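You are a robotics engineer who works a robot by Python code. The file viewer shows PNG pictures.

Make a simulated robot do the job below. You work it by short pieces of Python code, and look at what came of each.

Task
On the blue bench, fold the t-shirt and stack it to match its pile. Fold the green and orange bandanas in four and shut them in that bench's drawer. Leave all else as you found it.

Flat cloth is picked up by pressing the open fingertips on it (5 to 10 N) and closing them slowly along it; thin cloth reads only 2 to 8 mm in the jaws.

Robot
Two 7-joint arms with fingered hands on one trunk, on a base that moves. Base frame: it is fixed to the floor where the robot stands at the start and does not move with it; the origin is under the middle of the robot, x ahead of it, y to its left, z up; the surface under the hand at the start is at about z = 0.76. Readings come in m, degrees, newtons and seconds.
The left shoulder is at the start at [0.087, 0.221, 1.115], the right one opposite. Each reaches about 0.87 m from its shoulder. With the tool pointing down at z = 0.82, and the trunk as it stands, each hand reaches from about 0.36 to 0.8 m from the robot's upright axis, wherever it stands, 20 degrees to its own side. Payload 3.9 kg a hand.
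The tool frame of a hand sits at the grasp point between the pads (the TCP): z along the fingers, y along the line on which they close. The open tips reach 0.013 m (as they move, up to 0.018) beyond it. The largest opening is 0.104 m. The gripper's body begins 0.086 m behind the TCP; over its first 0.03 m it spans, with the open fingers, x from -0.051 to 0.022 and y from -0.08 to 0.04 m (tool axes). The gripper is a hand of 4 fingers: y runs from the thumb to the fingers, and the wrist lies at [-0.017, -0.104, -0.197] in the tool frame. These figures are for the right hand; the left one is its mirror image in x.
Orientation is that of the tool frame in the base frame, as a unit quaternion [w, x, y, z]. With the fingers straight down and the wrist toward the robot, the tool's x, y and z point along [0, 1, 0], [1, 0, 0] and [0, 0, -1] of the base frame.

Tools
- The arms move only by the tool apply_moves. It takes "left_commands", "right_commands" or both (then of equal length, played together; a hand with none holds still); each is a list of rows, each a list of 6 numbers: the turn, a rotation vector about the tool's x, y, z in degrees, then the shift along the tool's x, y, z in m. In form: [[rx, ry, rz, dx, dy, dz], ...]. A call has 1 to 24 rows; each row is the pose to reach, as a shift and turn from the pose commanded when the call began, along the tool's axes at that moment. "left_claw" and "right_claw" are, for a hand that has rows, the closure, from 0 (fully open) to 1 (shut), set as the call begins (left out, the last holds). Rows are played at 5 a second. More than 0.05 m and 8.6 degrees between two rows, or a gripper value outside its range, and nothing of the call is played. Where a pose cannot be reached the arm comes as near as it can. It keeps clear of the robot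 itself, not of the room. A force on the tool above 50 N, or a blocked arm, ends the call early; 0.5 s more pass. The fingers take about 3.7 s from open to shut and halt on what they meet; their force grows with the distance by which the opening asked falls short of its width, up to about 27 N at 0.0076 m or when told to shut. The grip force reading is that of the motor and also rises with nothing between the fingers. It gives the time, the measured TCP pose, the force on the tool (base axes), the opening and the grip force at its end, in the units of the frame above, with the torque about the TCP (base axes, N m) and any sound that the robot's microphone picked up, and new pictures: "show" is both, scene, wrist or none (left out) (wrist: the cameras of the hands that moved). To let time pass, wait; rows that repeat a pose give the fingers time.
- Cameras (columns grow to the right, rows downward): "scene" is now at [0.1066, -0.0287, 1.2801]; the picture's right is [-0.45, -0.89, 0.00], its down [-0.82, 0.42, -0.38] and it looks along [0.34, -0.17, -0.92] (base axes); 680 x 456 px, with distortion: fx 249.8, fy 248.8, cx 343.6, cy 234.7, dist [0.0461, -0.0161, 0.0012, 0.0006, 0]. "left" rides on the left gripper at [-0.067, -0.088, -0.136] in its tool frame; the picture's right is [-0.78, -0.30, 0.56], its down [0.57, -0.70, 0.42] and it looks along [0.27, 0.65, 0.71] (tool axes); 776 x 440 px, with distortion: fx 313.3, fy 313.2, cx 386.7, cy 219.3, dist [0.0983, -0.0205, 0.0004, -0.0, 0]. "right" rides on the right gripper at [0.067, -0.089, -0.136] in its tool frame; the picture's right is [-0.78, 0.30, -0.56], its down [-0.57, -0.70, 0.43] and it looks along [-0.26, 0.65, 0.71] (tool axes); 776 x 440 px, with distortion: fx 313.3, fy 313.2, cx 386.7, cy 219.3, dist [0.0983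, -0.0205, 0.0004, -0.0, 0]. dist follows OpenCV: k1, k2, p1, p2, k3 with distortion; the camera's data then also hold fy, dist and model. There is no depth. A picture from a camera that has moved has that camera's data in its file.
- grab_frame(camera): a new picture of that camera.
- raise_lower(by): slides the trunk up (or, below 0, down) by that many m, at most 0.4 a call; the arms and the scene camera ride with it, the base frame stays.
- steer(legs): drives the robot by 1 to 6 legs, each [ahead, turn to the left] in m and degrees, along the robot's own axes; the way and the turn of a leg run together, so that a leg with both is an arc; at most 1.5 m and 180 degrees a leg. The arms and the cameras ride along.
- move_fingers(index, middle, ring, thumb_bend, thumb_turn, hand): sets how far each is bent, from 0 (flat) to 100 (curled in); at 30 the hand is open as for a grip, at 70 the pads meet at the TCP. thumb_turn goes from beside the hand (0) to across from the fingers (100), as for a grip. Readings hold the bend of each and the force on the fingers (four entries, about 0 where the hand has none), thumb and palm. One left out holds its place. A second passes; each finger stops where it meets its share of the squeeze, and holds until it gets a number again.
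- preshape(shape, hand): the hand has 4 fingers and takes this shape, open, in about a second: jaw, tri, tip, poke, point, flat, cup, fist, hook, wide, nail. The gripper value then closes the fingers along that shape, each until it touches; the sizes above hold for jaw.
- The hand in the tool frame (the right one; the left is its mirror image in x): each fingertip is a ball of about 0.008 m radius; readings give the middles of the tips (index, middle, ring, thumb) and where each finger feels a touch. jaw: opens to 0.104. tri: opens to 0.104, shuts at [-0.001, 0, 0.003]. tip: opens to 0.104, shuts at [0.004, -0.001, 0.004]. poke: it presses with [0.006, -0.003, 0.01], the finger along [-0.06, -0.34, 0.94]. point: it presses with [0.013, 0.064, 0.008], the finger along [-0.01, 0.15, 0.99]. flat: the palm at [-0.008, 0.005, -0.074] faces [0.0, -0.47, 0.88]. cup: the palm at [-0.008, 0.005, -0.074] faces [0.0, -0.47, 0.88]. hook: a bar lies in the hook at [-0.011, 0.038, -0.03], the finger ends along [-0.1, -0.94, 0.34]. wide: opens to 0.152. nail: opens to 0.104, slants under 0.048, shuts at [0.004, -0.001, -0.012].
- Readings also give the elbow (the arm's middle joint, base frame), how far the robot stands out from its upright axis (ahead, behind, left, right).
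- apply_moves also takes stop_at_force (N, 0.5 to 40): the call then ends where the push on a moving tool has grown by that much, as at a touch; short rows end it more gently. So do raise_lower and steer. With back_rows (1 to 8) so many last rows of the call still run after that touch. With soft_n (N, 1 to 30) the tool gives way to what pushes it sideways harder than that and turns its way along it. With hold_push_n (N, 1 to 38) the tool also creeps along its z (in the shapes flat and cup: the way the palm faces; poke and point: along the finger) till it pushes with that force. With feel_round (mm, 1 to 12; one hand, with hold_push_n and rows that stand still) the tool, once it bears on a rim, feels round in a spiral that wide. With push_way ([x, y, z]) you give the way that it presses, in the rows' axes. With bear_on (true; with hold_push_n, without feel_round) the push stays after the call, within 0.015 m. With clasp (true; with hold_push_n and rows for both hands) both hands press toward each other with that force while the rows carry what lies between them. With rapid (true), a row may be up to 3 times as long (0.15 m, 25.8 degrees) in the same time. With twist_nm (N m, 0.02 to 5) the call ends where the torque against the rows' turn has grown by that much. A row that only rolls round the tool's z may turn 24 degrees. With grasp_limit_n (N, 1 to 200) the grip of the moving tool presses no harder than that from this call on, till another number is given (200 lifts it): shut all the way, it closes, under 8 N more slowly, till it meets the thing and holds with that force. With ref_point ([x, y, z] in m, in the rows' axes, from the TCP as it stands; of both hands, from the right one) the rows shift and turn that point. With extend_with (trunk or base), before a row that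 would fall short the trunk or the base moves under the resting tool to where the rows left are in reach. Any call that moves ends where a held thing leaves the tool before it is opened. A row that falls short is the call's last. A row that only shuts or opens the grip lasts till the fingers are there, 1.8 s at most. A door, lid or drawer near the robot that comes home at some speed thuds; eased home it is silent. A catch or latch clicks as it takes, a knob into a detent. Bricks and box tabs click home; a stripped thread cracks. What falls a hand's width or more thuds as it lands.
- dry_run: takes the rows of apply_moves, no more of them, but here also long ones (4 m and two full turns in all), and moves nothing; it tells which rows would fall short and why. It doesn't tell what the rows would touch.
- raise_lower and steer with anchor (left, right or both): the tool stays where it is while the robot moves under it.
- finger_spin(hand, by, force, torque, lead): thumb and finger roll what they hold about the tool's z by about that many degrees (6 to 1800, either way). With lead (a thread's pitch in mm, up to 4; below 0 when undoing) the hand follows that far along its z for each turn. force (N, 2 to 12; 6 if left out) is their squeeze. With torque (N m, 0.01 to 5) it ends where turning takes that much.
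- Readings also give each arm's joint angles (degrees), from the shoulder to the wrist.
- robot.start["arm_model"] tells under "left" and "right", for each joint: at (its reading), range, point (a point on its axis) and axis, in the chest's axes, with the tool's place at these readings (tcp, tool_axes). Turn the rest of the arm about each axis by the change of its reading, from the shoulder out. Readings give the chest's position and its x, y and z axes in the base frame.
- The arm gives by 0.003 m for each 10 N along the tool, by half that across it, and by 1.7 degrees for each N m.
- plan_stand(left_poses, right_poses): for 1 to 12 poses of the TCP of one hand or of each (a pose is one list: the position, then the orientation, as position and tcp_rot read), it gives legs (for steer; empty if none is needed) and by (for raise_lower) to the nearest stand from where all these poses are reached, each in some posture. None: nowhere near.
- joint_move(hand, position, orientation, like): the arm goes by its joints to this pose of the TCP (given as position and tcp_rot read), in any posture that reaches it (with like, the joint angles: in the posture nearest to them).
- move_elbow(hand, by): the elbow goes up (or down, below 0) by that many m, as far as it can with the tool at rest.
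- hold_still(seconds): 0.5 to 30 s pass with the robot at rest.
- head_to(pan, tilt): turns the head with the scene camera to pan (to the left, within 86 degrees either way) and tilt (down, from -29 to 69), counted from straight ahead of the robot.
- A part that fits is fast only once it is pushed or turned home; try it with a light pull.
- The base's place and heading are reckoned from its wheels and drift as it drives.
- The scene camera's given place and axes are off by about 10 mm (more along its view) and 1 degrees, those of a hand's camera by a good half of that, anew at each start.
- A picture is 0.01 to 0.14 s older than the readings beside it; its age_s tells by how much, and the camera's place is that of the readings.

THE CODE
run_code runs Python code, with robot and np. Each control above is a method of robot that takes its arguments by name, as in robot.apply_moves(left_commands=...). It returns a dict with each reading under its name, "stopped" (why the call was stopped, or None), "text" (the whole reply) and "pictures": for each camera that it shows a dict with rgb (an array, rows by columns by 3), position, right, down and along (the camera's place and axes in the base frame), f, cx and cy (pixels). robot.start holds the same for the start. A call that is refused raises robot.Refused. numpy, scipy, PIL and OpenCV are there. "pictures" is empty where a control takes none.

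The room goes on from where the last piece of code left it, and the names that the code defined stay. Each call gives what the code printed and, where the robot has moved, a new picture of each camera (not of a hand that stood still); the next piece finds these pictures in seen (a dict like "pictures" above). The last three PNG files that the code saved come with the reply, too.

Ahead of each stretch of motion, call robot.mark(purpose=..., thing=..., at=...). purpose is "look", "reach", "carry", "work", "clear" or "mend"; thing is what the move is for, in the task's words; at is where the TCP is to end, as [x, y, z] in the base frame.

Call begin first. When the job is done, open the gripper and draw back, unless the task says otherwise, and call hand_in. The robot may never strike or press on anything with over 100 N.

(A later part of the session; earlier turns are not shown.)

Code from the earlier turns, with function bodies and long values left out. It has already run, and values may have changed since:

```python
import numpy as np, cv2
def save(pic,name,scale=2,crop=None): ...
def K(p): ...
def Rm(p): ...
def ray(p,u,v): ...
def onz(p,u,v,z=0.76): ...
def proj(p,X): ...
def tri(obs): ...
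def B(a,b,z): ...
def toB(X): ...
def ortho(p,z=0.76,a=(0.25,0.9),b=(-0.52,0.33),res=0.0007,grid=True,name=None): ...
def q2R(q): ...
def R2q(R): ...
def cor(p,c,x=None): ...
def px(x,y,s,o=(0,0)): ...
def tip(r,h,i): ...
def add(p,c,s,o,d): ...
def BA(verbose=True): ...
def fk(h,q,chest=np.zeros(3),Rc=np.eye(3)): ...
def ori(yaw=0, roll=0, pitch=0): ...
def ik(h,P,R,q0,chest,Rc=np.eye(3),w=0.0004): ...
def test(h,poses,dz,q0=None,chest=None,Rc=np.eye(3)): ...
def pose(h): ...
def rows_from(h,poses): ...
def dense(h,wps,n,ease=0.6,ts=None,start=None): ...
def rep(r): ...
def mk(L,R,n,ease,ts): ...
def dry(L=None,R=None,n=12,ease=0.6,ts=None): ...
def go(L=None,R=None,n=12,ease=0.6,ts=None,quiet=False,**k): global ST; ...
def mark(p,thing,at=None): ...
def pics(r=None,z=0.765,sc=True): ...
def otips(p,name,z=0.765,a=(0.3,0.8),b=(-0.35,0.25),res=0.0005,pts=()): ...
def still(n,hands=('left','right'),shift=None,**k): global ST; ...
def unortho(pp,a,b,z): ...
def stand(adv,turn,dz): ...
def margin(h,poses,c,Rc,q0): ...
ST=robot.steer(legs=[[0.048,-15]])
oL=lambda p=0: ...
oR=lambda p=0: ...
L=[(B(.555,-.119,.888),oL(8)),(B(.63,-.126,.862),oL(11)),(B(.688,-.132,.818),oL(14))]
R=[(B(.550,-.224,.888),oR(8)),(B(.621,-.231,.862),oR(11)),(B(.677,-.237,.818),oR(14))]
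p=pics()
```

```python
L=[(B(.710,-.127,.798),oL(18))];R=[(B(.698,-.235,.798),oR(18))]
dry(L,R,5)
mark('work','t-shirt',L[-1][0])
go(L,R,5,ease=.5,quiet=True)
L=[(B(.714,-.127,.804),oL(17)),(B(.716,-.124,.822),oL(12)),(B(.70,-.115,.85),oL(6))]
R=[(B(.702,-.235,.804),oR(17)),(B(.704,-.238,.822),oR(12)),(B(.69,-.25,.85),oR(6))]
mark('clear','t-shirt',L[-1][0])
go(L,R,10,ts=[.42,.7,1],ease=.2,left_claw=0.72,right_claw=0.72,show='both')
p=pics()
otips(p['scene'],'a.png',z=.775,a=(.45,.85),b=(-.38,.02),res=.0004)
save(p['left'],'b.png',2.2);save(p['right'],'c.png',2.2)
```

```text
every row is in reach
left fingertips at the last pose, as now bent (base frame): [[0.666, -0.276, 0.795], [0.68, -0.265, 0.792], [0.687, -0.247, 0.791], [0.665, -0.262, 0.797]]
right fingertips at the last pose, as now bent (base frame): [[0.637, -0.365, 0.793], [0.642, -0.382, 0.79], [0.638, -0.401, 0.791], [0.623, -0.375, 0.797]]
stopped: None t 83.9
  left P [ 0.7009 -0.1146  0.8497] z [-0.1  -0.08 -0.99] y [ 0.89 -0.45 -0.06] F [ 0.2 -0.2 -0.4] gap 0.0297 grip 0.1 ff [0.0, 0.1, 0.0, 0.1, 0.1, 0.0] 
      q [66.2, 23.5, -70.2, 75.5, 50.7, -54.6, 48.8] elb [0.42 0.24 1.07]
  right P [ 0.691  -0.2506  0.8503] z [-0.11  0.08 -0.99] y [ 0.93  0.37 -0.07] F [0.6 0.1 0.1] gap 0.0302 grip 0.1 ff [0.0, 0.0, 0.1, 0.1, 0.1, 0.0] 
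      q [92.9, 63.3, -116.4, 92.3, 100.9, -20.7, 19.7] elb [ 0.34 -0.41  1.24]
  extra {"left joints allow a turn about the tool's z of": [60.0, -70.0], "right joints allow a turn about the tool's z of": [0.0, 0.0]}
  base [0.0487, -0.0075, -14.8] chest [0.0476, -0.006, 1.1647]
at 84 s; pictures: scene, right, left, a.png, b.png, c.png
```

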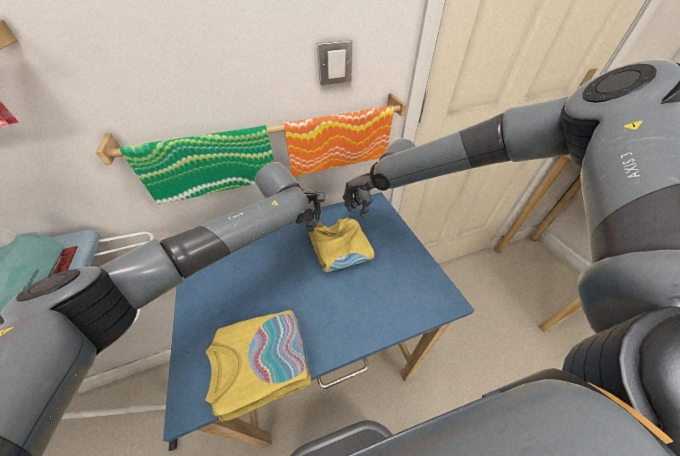

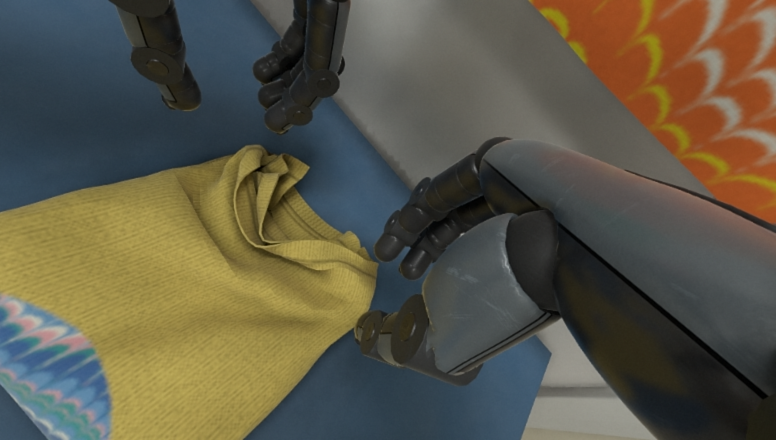

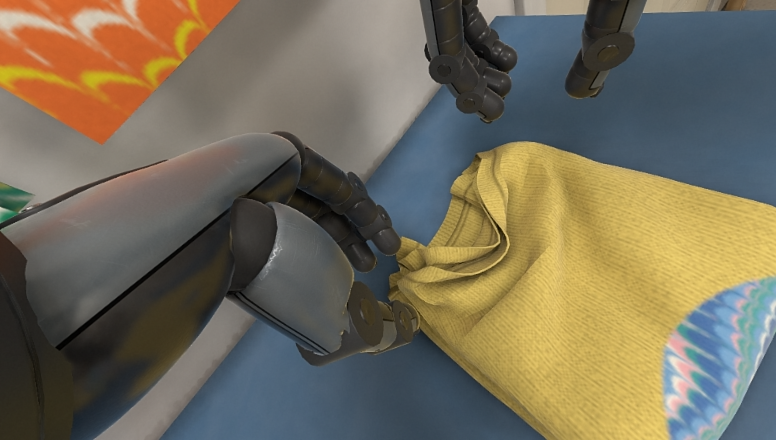

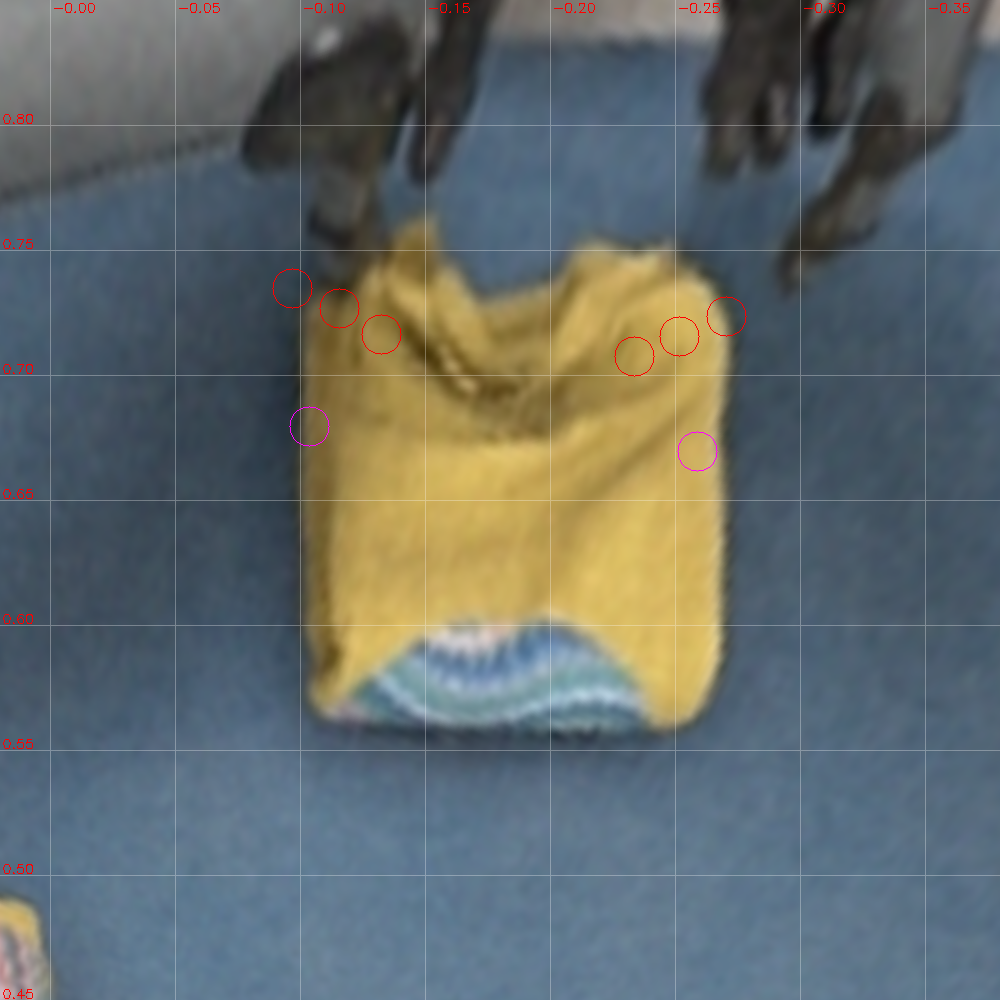

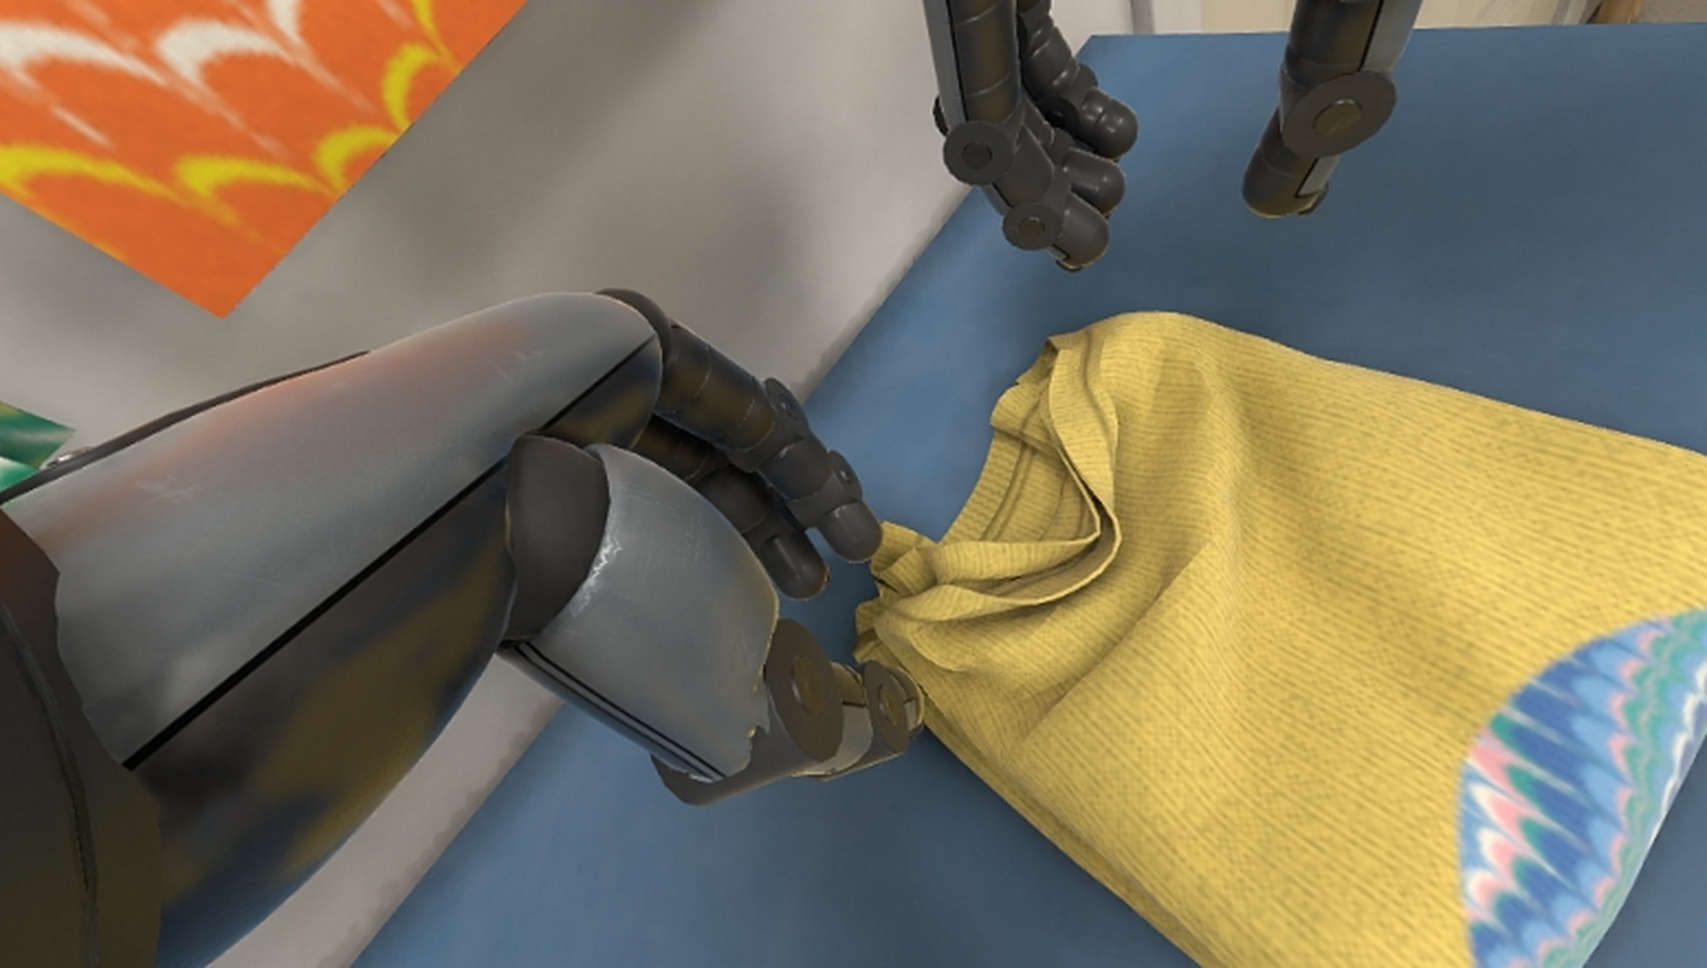

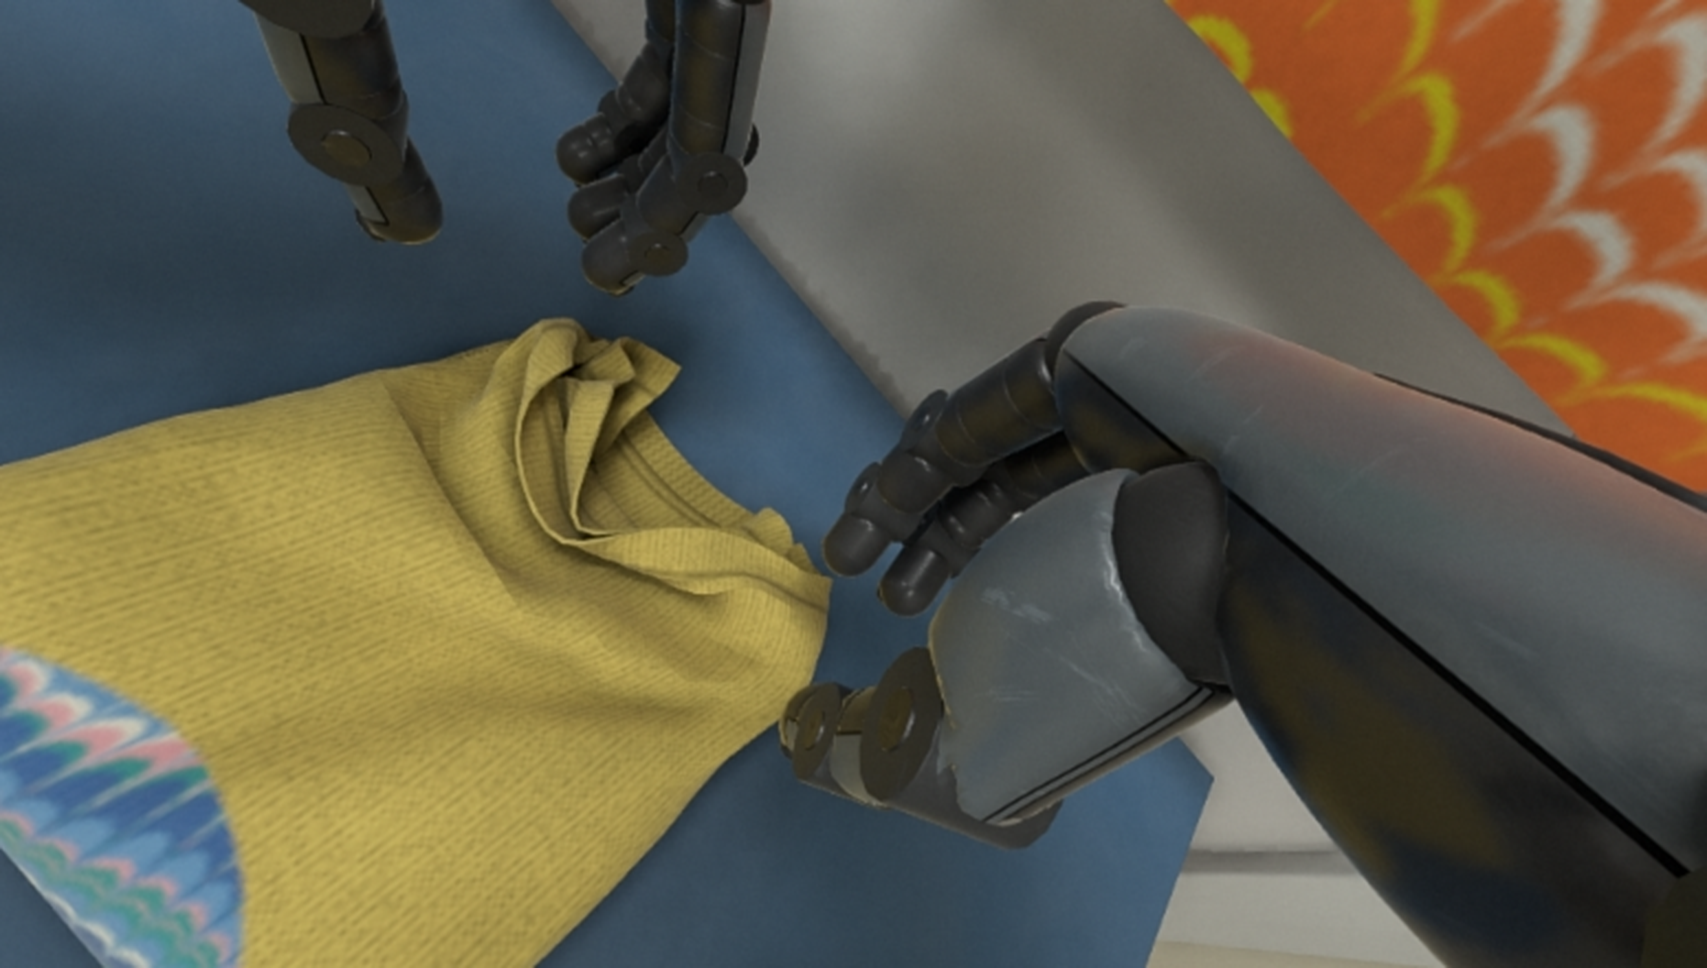

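```python
for n,l,r_ in [('V outer',(1113,545),(566,541)),('V inner',(1098,535),(581,532)),('left tip',(885,521),(680,367)),('right hem',(1050,340),(830,578)),('print top',(1470,752),(190,745))]:
    X,e=tri([(p['left'],*px(*l,2.2)),(p['right'],*px(*r_,2.2))]);print(n,toB(X),np.round(e,4))
# dense stereo by plane sweep between the two hand cameras
def sweep(pa,pb,a,b,zs,res=0.001,win=9):
    best=None
    g=lambda q,z: cv2.GaussianBlur(cv2.cvtColor(ortho(q,z,a,b,res,grid=False),cv2.COLOR_RGB2GRAY).astype(np.float32),(0,0),.7)
    S=[]
    for z in zs:
        A=g(pa,z);Bm=g(pb,z);f=lambda x:cv2.blur(x,(win,win))
        ma,mb=f(A),f(Bm);S.append((f(A*Bm)-ma*mb)/np.sqrt((f(A*A)-ma*ma+2)*(f(Bm*Bm)-mb*mb+2)))
    S=np.array([cv2.blur(s,(win,win)) for s in S]);return np.array(zs)[S.argmax(0)],S.max(0)
zs=np.arange(.758,.83,.002)
Z,Sc=sweep(p['left'],p['right'],(.54,.77),(-.28,-.08),zs)
for i in range(5,230,12): print('%.3f'%(.77-i*.001),' '.join('%3d'%round((Z[i,j]-.761)*1000) if Sc[i,j]>.3 else '  .' for j in range(10,200,12)))
print('     ',' '.join('%3d'%round((.08+j*.001)*1000) for j in range(10,200,12)))
```

```text
V outer [ 0.6701 -0.1785  0.7967] [0.0027 0.0027]
V inner [ 0.6748 -0.1787  0.798 ] [0.0029 0.0029]
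left tip [ 0.7377 -0.1466  0.8003] [0.0036 0.0036]
right hem [ 0.7324 -0.2374  0.7942] [0.0031 0.0031]
print top [ 0.5862 -0.1747  0.7936] [0.0015 0.0015]
0.765   .  -1   7   .  15  17   5  67  67  67  67   .  33   .   .   .
0.753   .  -1  -1  13  31  33  11   .   7   1   .   .  17   .   .  61
0.741  37   .   7  23  13  -3  19   .  25   .   .  49  17   .  59   .
0.729  47  57  11  27  21   5  57   .   .  -3   .  17  15   9   .   .
0.717  -1  21   .  67  25   7   .   .   .  53  29  27  21  29  67   .
0.705   .   .  35  27  25  15   9   .   .  37  35  65  63  51   .   .
0.693  11  11  23  27  59  59  21   .   .  41  13  11  21  55  41   3
0.681  13  11  31  47  61  21  57  33  43  19  -3  -3  13  27  39  21
0.669  17  17   .  57  49  49  57   .  25  29  19  25  25  33  41  -3
0.657  19  21  39   1  59  59  65  -3   9  29  17  27  29  41  39  45
0.645  21  21  39  49  59  37  37  29  21  19  25  33  51  45  39   .
0.633  25  23  39  41  59  67  21  21  63  27  31  47  33  53  37   .
0.621   .  29  43  43  -3  19  33  67  29  35  47  21  17  53  37   .
0.609   1  31  45   .  21   .  17  29  37  39  45  39  49  25  35  -3
0.597   .   .  67  33  57  65  19  33  37  37   .   .  67  53   .   .
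0.585   .   .   .  51  39   .  25  25  39  57  49  67  67   .   .   .
0.573   .   .   .  35  31   .  23  21  21  21  45  53   .   .   .   .
0.561   .   .   .   .  13   7  17  15  43  17  27   .   .   .   .   .
0.549   .   .   .   .   .  -3  -3  11  -1  -3   .   .   .   .   .   .
       90 102 114 126 138 150 162 174 186 198 210 222 234 246 258 270
at 84 s; pictures: none, as the robot has not moved
```

```python
def tool_pt(pp,h,u,v,x):
    P,R=pose(h);o=R.T@(pp['position']-P);d=R.T@ray(pp,u,v);return o+d*(x-o[0])/d[0]
print('thumb DIP',tool_pt(p['left'],'left',*px(888,707,2.2),-0.009),'MCP',tool_pt(p['left'],'left',*px(806,688,2.2),-0.012))
print('index DIP',tool_pt(p['left'],'left',*px(843,473,2.2),-0.019),'PIP',tool_pt(p['left'],'left',*px(787,403,2.2),-0.02))
R=[(B(.645,-.20,.842),ori(14,3,15)),(B(.630,-.176,.806),ori(10,3,20)),(B(.675,-.178,.804),ori(10,3,20)),(B(.722,-.181,.804),ori(10,3,20)),(B(.70,-.25,.86),ori(15,3,8))]
L=[(B(.63,-.05,.87),ori(-24,-4,-4)),(B(.56,-.03,.875),ori(-20,-3,-14)),(B(.51,-.04,.87),ori(-15,-2,-24)),(B(.49,-.07,.86),ori(-10,-1,-32)),(B(.50,-.12,.84),ori(-6,0,-39))]
dry(L,R,22,ease=.1,ts=[.22,.4,.6,.8,1])
```

```text
thumb DIP [-0.009  -0.0346 -0.0151] MCP [-0.012  -0.0403 -0.0496]
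index DIP [-0.019   0.0285 -0.013 ] PIP [-0.02    0.0405 -0.0336]
every row is in reach
left fingertips at the last pose, as now bent (base frame): [[0.481, -0.234, 0.85], [0.487, -0.215, 0.852], [0.49, -0.196, 0.856], [0.449, -0.214, 0.822]]
right fingertips at the last pose, as now bent (base frame): [[0.655, -0.377, 0.855], [0.657, -0.397, 0.853], [0.658, -0.417, 0.855], [0.611, -0.389, 0.86]]
at 84 s; pictures: scene
```

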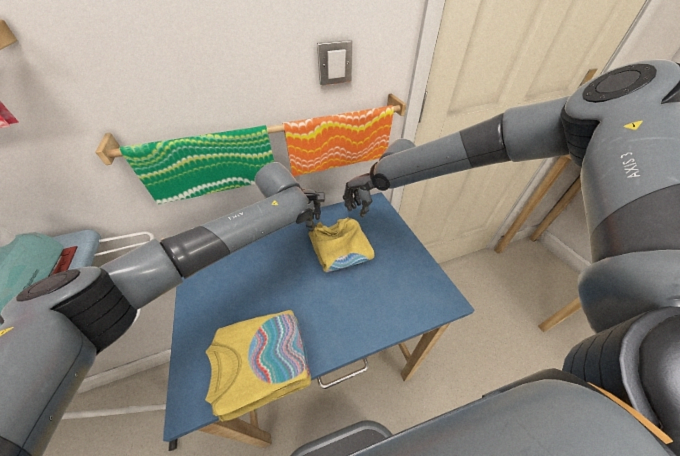

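```python
R=[(B(.645,-.20,.842),ori(14,3,14)),(B(.630,-.176,.804),ori(10,3,17)),(B(.675,-.178,.802),ori(10,3,17)),(B(.717,-.181,.802),ori(10,3,16)),(B(.69,-.27,.865),ori(15,3,6))]
mark('work','t-shirt',R[-2][0])
go(L,R,23,ease=.1,ts=[.22,.4,.6,.8,1],left_claw=0.62,show='both')
p=pics()
otips(p['scene'],'a.png',z=.78,a=(.45,.85),b=(-.38,.02),res=.0004)
save(p['left'],'b.png',2.2)
```

```text
stopped: None t 89.6
  left P [ 0.5005 -0.1198  0.8396] z [ 0.63 -0.   -0.78] y [ 0.77 -0.1   0.63] F [0.2 1.3 1.1] gap 0.0381 grip 0.1 ff [0.1, 0.1, 0.0, 0.0, 0.1, 0.0] 
      q [40.5, 17.6, -91.8, 101.3, -36.5, -95.0, 97.9] elb [0.33 0.25 0.95]
  right P [ 0.6897 -0.2709  0.8656] z [-0.1   0.06 -0.99] y [ 0.96  0.26 -0.09] F [ 0.2  0.1 -0.1] gap 0.0302 grip 0.0 ff [0.1, 0.0, 0.1, 0.1, 0.0, 0.0] 
      q [94.6, 66.4, -118.3, 95.7, 87.4, -22.9, 36.5] elb [ 0.33 -0.42  1.25]
  extra {"left joints allow a turn about the tool's z of": [140.0, -50.0], "right joints allow a turn about the tool's z of": [0.0, 0.0]}
  base [0.0487, -0.0075, -14.8] chest [0.0474, -0.006, 1.1654]
at 90 s; pictures: scene, right, left, a.png, b.png
```

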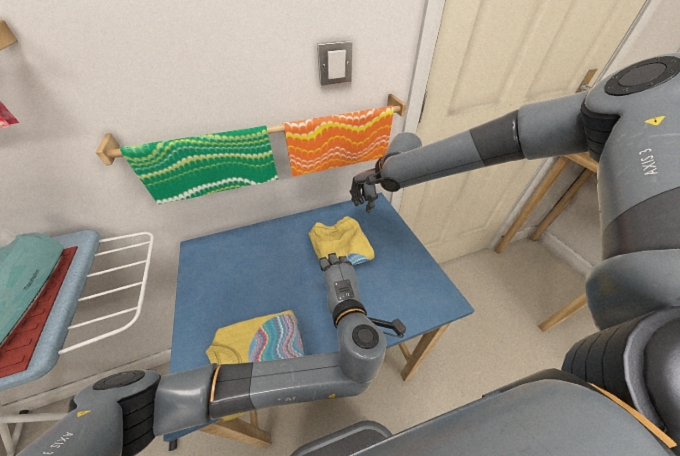

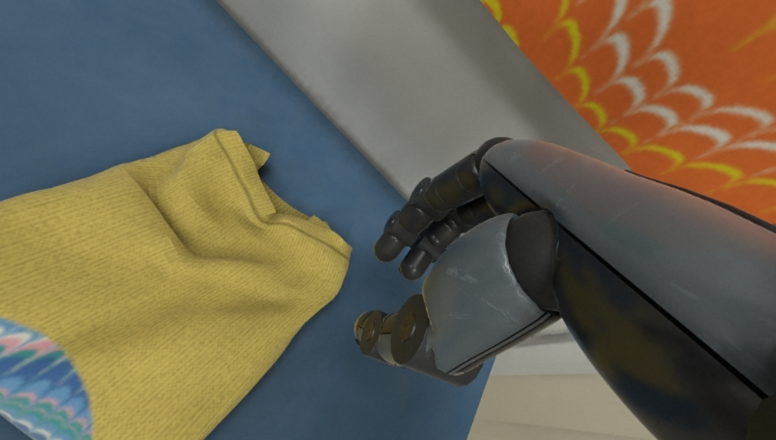

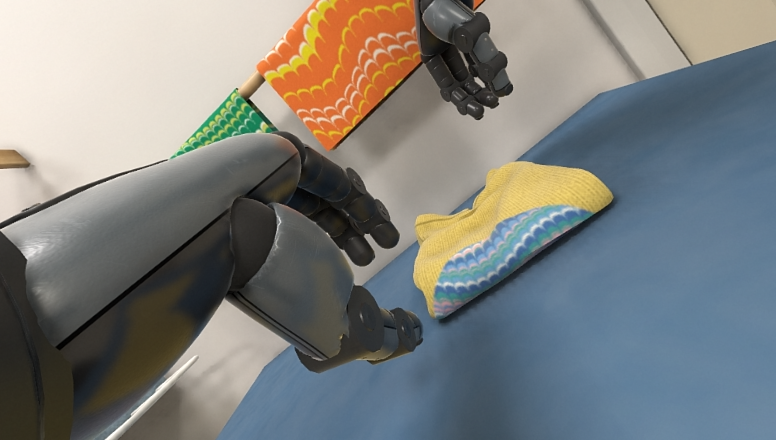

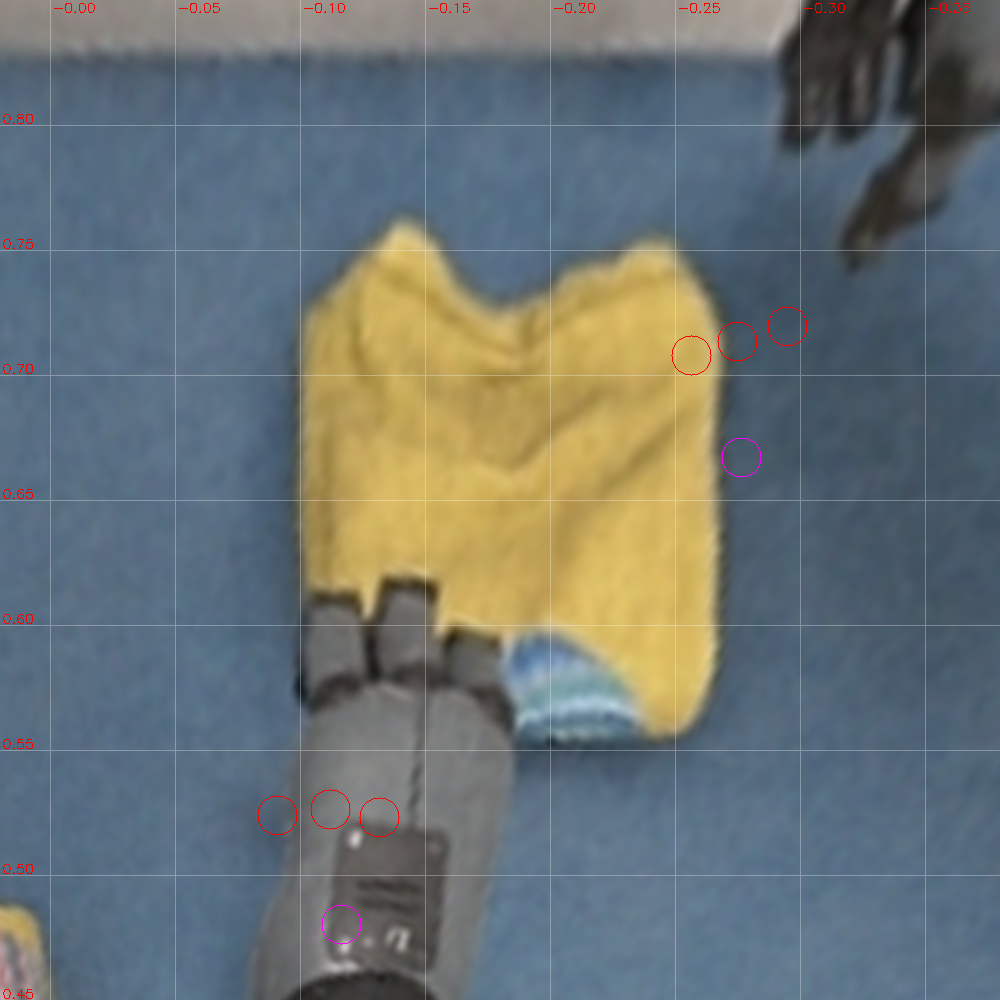

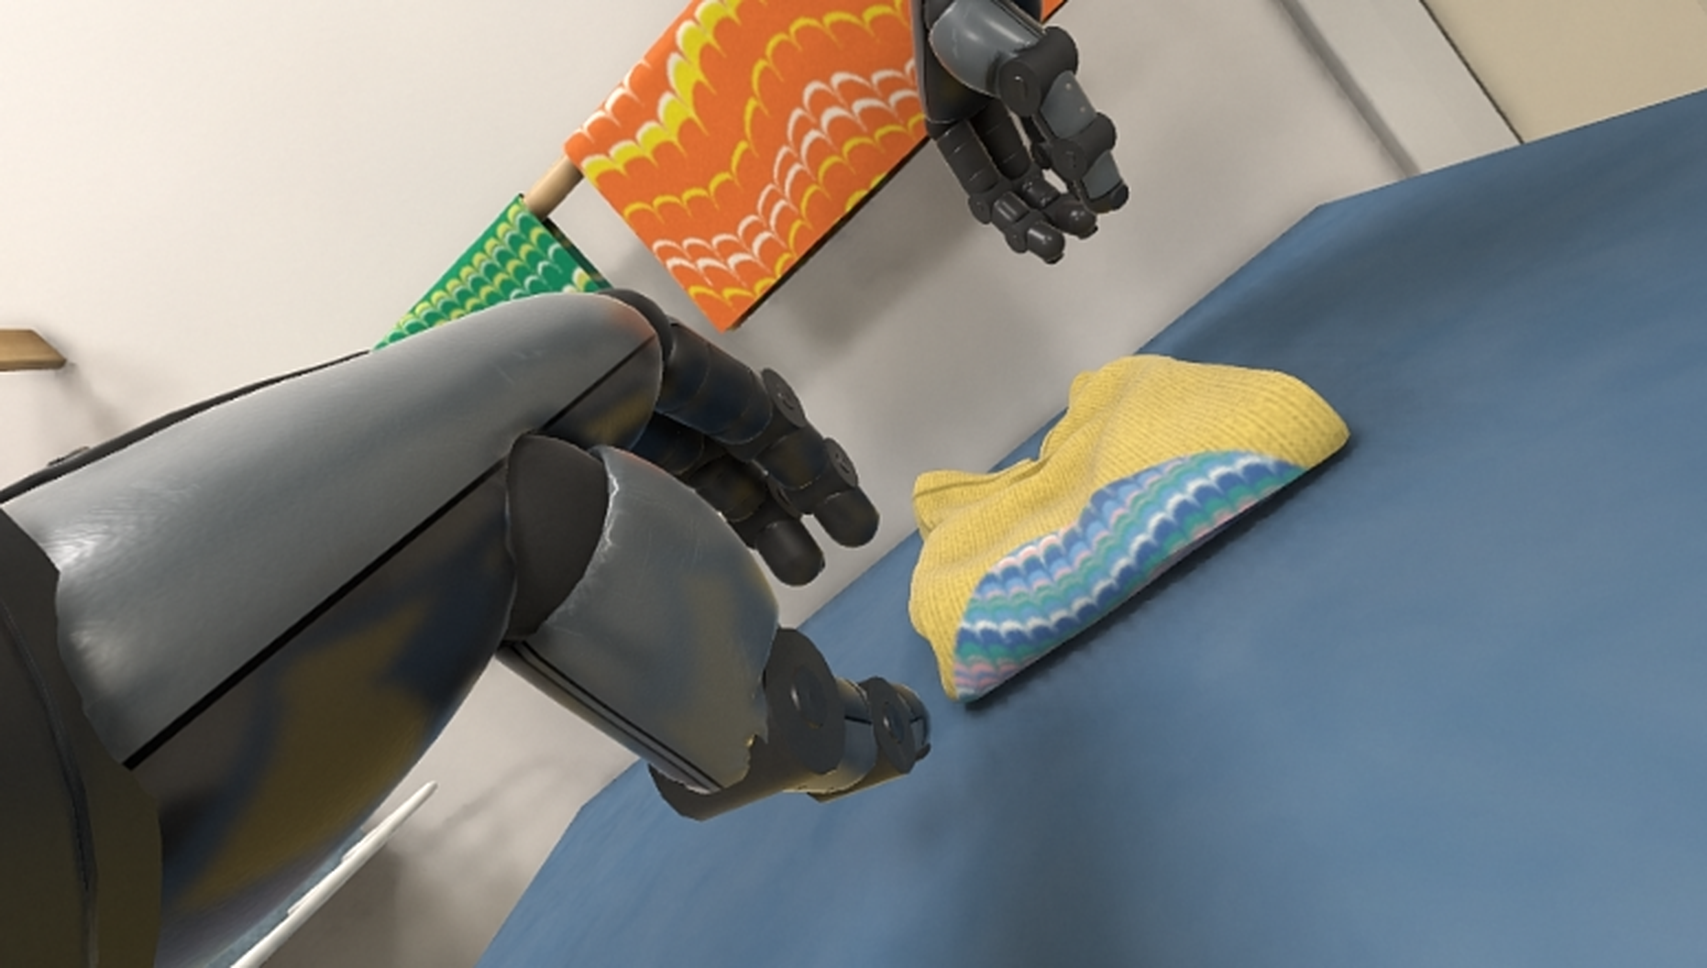

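```python
print(toB(onz(p['left'],*px(965,703,2.2),.767)),toB(onz(p['left'],*px(1349,435,2.2),.767)))
oG=ori(-2,0,-45)
L=[(B(.528,-.176,.80),oG),(B(.548,-.182,.792),oG),(B(.582,-.183,.7918),oG)]
dry(L,None,12,ts=[.45,.65,1],ease=.5)
mark('reach','t-shirt',L[-1][0])
go(L,None,12,ts=[.45,.65,1],ease=.5,show='both')
p=pics()
save(p['left'],'a.png',3,(250,100,700,440))
```

```text
[ 0.5651 -0.1076  0.767 ] [ 0.561  -0.2578  0.767 ]
every row is in reach
left fingertips at the last pose, as now bent (base frame): [[0.551, -0.312, 0.808], [0.556, -0.293, 0.809], [0.557, -0.272, 0.812], [0.514, -0.293, 0.769]]
stopped: None t 92.4
  left P [ 0.5821 -0.1832  0.792 ] z [ 0.71  0.   -0.71] y [ 0.71 -0.04  0.71] F [-0.2  1.6  1.8] gap 0.0395 grip 0.0 ff [0.0, 0.1, 0.1, 0.0, 0.6, 0.0] 
      q [45.4, 1.6, -92.0, 66.9, -36.0, -84.3, 111.5] elb [0.33 0.17 0.96]
  right P [ 0.6893 -0.2713  0.8654] z [-0.1   0.06 -0.99] y [ 0.96  0.26 -0.09] F [ 0.4  0.1 -0.1] gap 0.0302 grip 0.0 ff [0.1, 0.0, 0.0, 0.1, 0.0, 0.0] 
      q [94.6, 66.4, -118.3, 95.7, 87.4, -22.9, 36.5] elb [ 0.33 -0.42  1.25]
  extra {'left_touch': [None, None, None, [-0.0042, -0.0324, 0.0125]], "left joints allow a turn about the tool's z of": [130.0, -20.0]}
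  base [0.0487, -0.0075, -14.8] chest [0.0471, -0.0062, 1.1653]
at 92 s; pictures: scene, left, a.png
```

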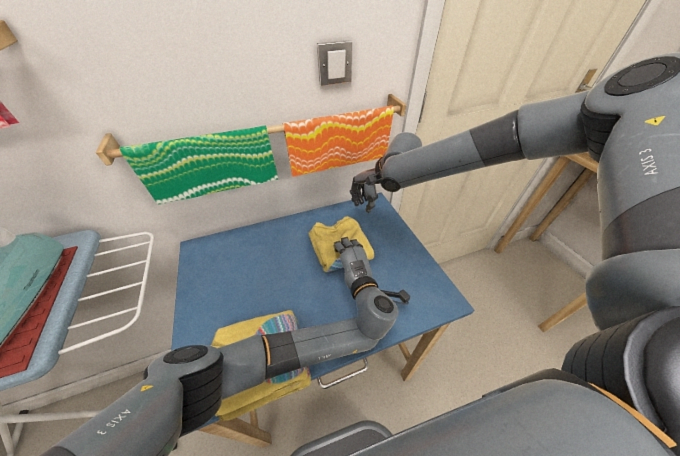

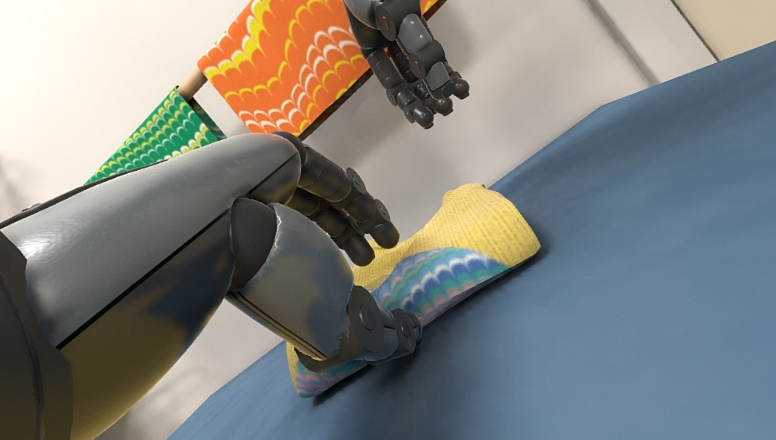

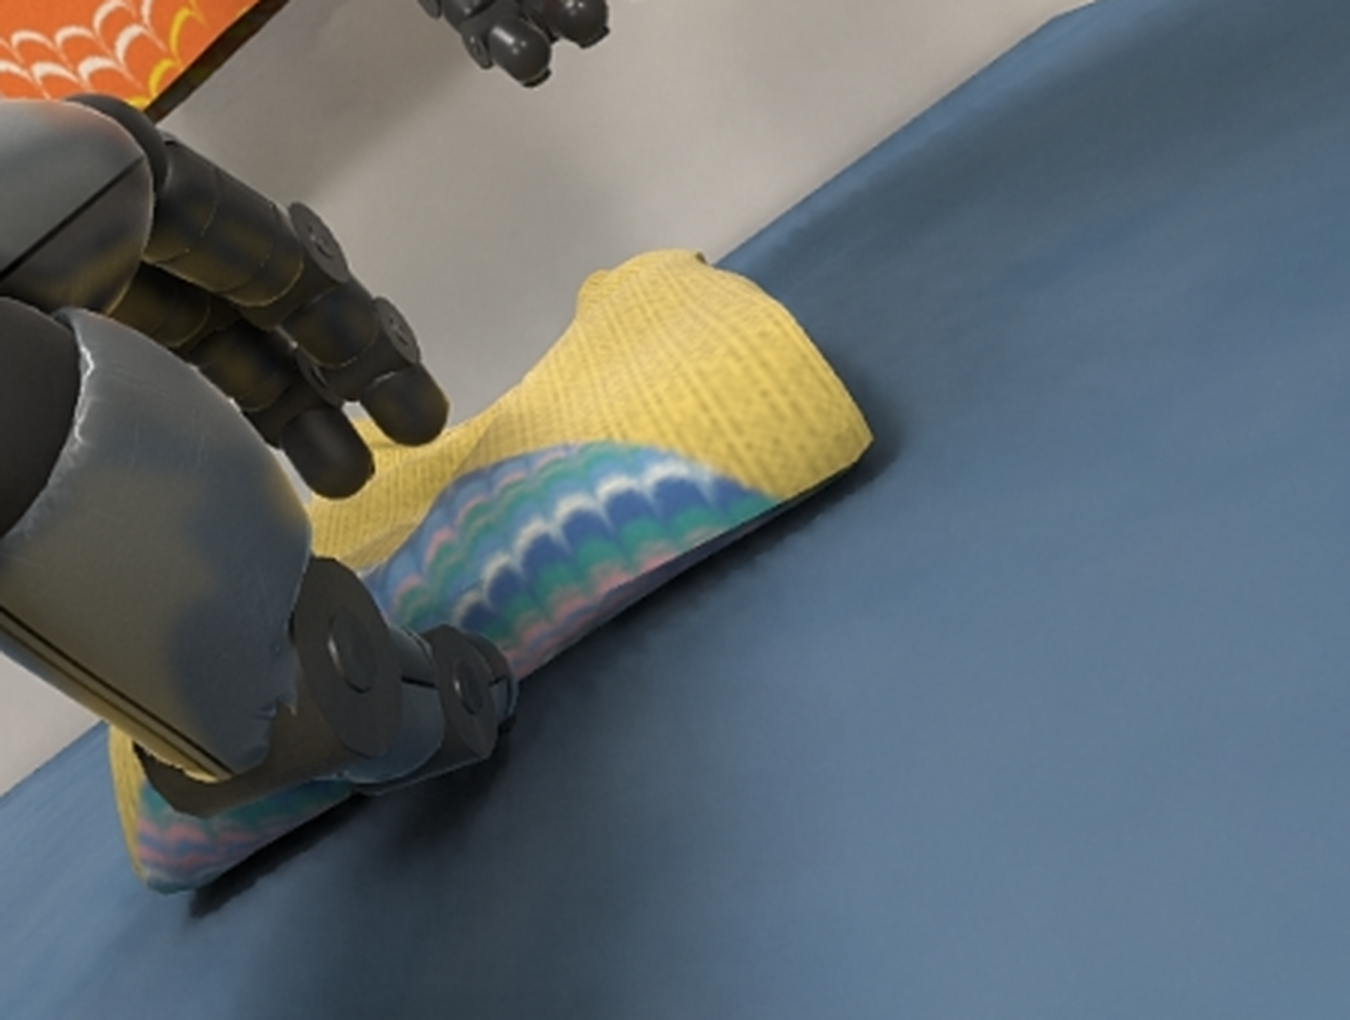

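```python
Pt=tip(ST,'left',3);oG2=ori(-2,0,-27)
loc=np.array(ST['left_fingertips'][3])
P2=Pt+B(.003,0,.0003)-oG2@loc
mark('work','t-shirt',P2)
go([(P2,oG2)],None,4,ease=.4,quiet=True)
still(9,hands=('left',),shift=dict(left=-0.014*oG2[:,1]+B(0,0,-.0005)),_m=7,left_claw=1.0,grasp_limit_n=14,show='both')
p=pics()
save(p['left'],'a.png',3,(250,100,700,440));print(ST['left_fingertips'])
```

```text
stopped: None t 95.9
  left P [ 0.578  -0.183   0.7795] z [ 0.45 -0.   -0.89] y [ 0.89 -0.03  0.45] F [0.7 0.9 2.8] gap 0.0 grip 14.2 ff [0.0, 0.0, 0.0, 0.0, 0.2, 0.1] 
      q [43.4, 3.1, -82.9, 74.5, -22.2, -79.9, 99.3] elb [0.33 0.17 0.95]
  right P [ 0.6892 -0.2714  0.8651] z [-0.1   0.06 -0.99] y [ 0.96  0.26 -0.09] F [0.2 0.2 0.1] gap 0.0302 grip 0.1 ff [0.0, 0.0, 0.0, 0.0, 0.1, 0.1] 
      q [94.6, 66.5, -118.2, 95.7, 87.4, -22.9, 36.5] elb [ 0.32 -0.42  1.25]
  extra {'left_mean force': [1.17, 0.82, 3.53], 'right_mean force': [0.13, 0.11, 0.08], "left joints allow a turn about the tool's z of": [120.0, -20.0]}
  base [0.0487, -0.0075, -14.8] chest [0.047, -0.0061, 1.1653]
[[-0.007, 0.0083, 0.0044], [0.011, 0.005, 0.0058], [0.0296, 0.0008, 0.0011], [-0.0009, -0.0089, 0.004]]
at 96 s; pictures: scene, left, a.png
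```

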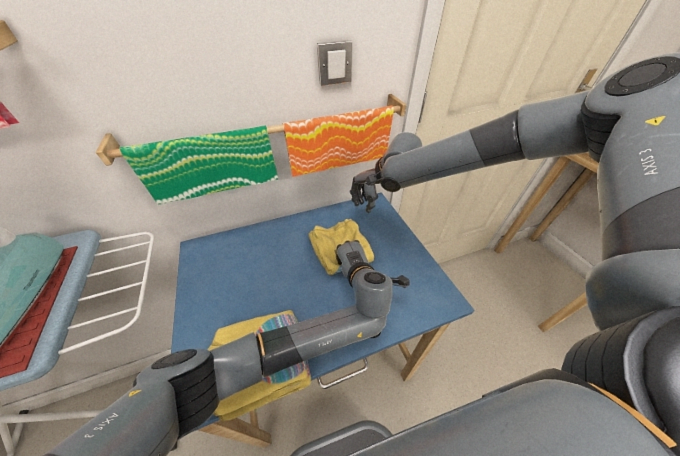

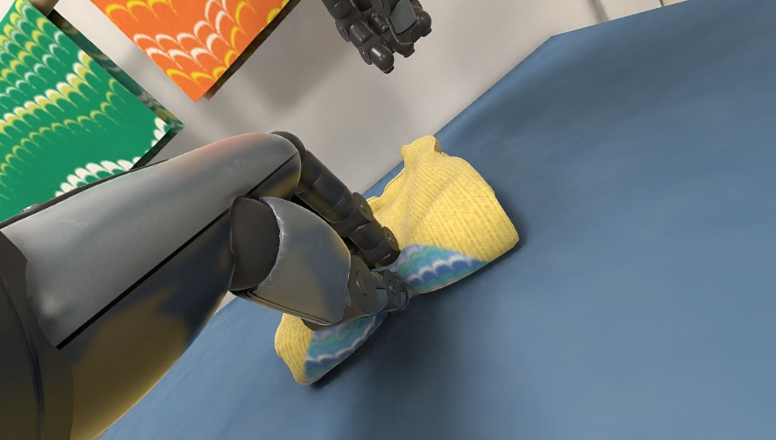

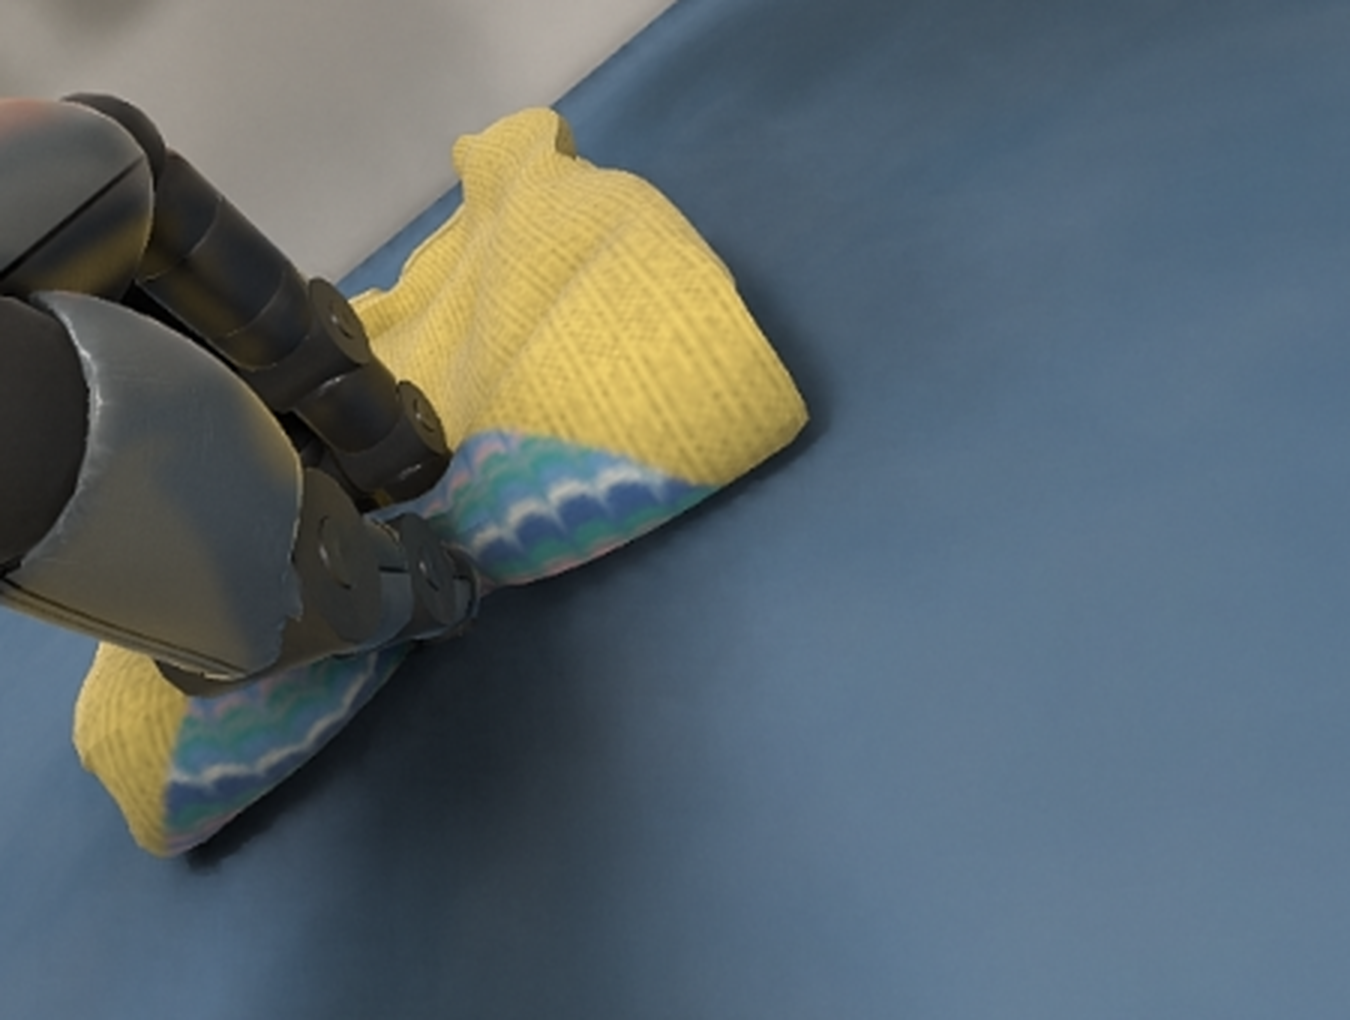

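```python
L=[(B(.582,-.183,.82),ori(-2,0,-22)),(B(.60,-.183,.875),ori(-2,0,-12))]
R=[(B(.67,-.33,.885),ori(15,3,2)),(B(.63,-.37,.92),ori(15,3,-4))]
mark('carry','t-shirt',L[-1][0])
go(L,R,9,ts=[.45,1],ease=.5,show='both')
p=pics()
save(p['left'],'a.png',2.2);save(p['right'],'b.png',2.2)
```

```text
stopped: None t 98.4
  left P [ 0.6001 -0.1825  0.8738] z [ 0.21  0.   -0.98] y [ 0.98 -0.04  0.21] F [ 0.1  0.6 -0.1] gap 0.0 grip 14.0 ff [0.1, 0.1, 0.1, 0.0, 0.1, 0.0] 
      q [50.3, 3.4, -66.8, 84.6, -1.2, -88.0, 80.0] elb [0.36 0.17 0.99]
  right P [ 0.6304 -0.3689  0.9205] z [ 0.06  0.05 -1.  ] y [0.96 0.26 0.07] F [0.2 0.1 0.1] gap 0.0302 grip 0.0 ff [0.0, 0.1, 0.1, 0.0, 0.0, 0.0] 
      q [98.4, 92.2, -121.8, 111.9, 77.3, -18.0, 30.7] elb [ 0.21 -0.48  1.27]
  extra {"left joints allow a turn about the tool's z of": [150.0, -30.0], "right joints allow a turn about the tool's z of": [0.0, 0.0]}
  base [0.0487, -0.0075, -14.8] chest [0.0474, -0.0063, 1.166]
at 98 s; pictures: scene, right, left, a.png, b.png
```

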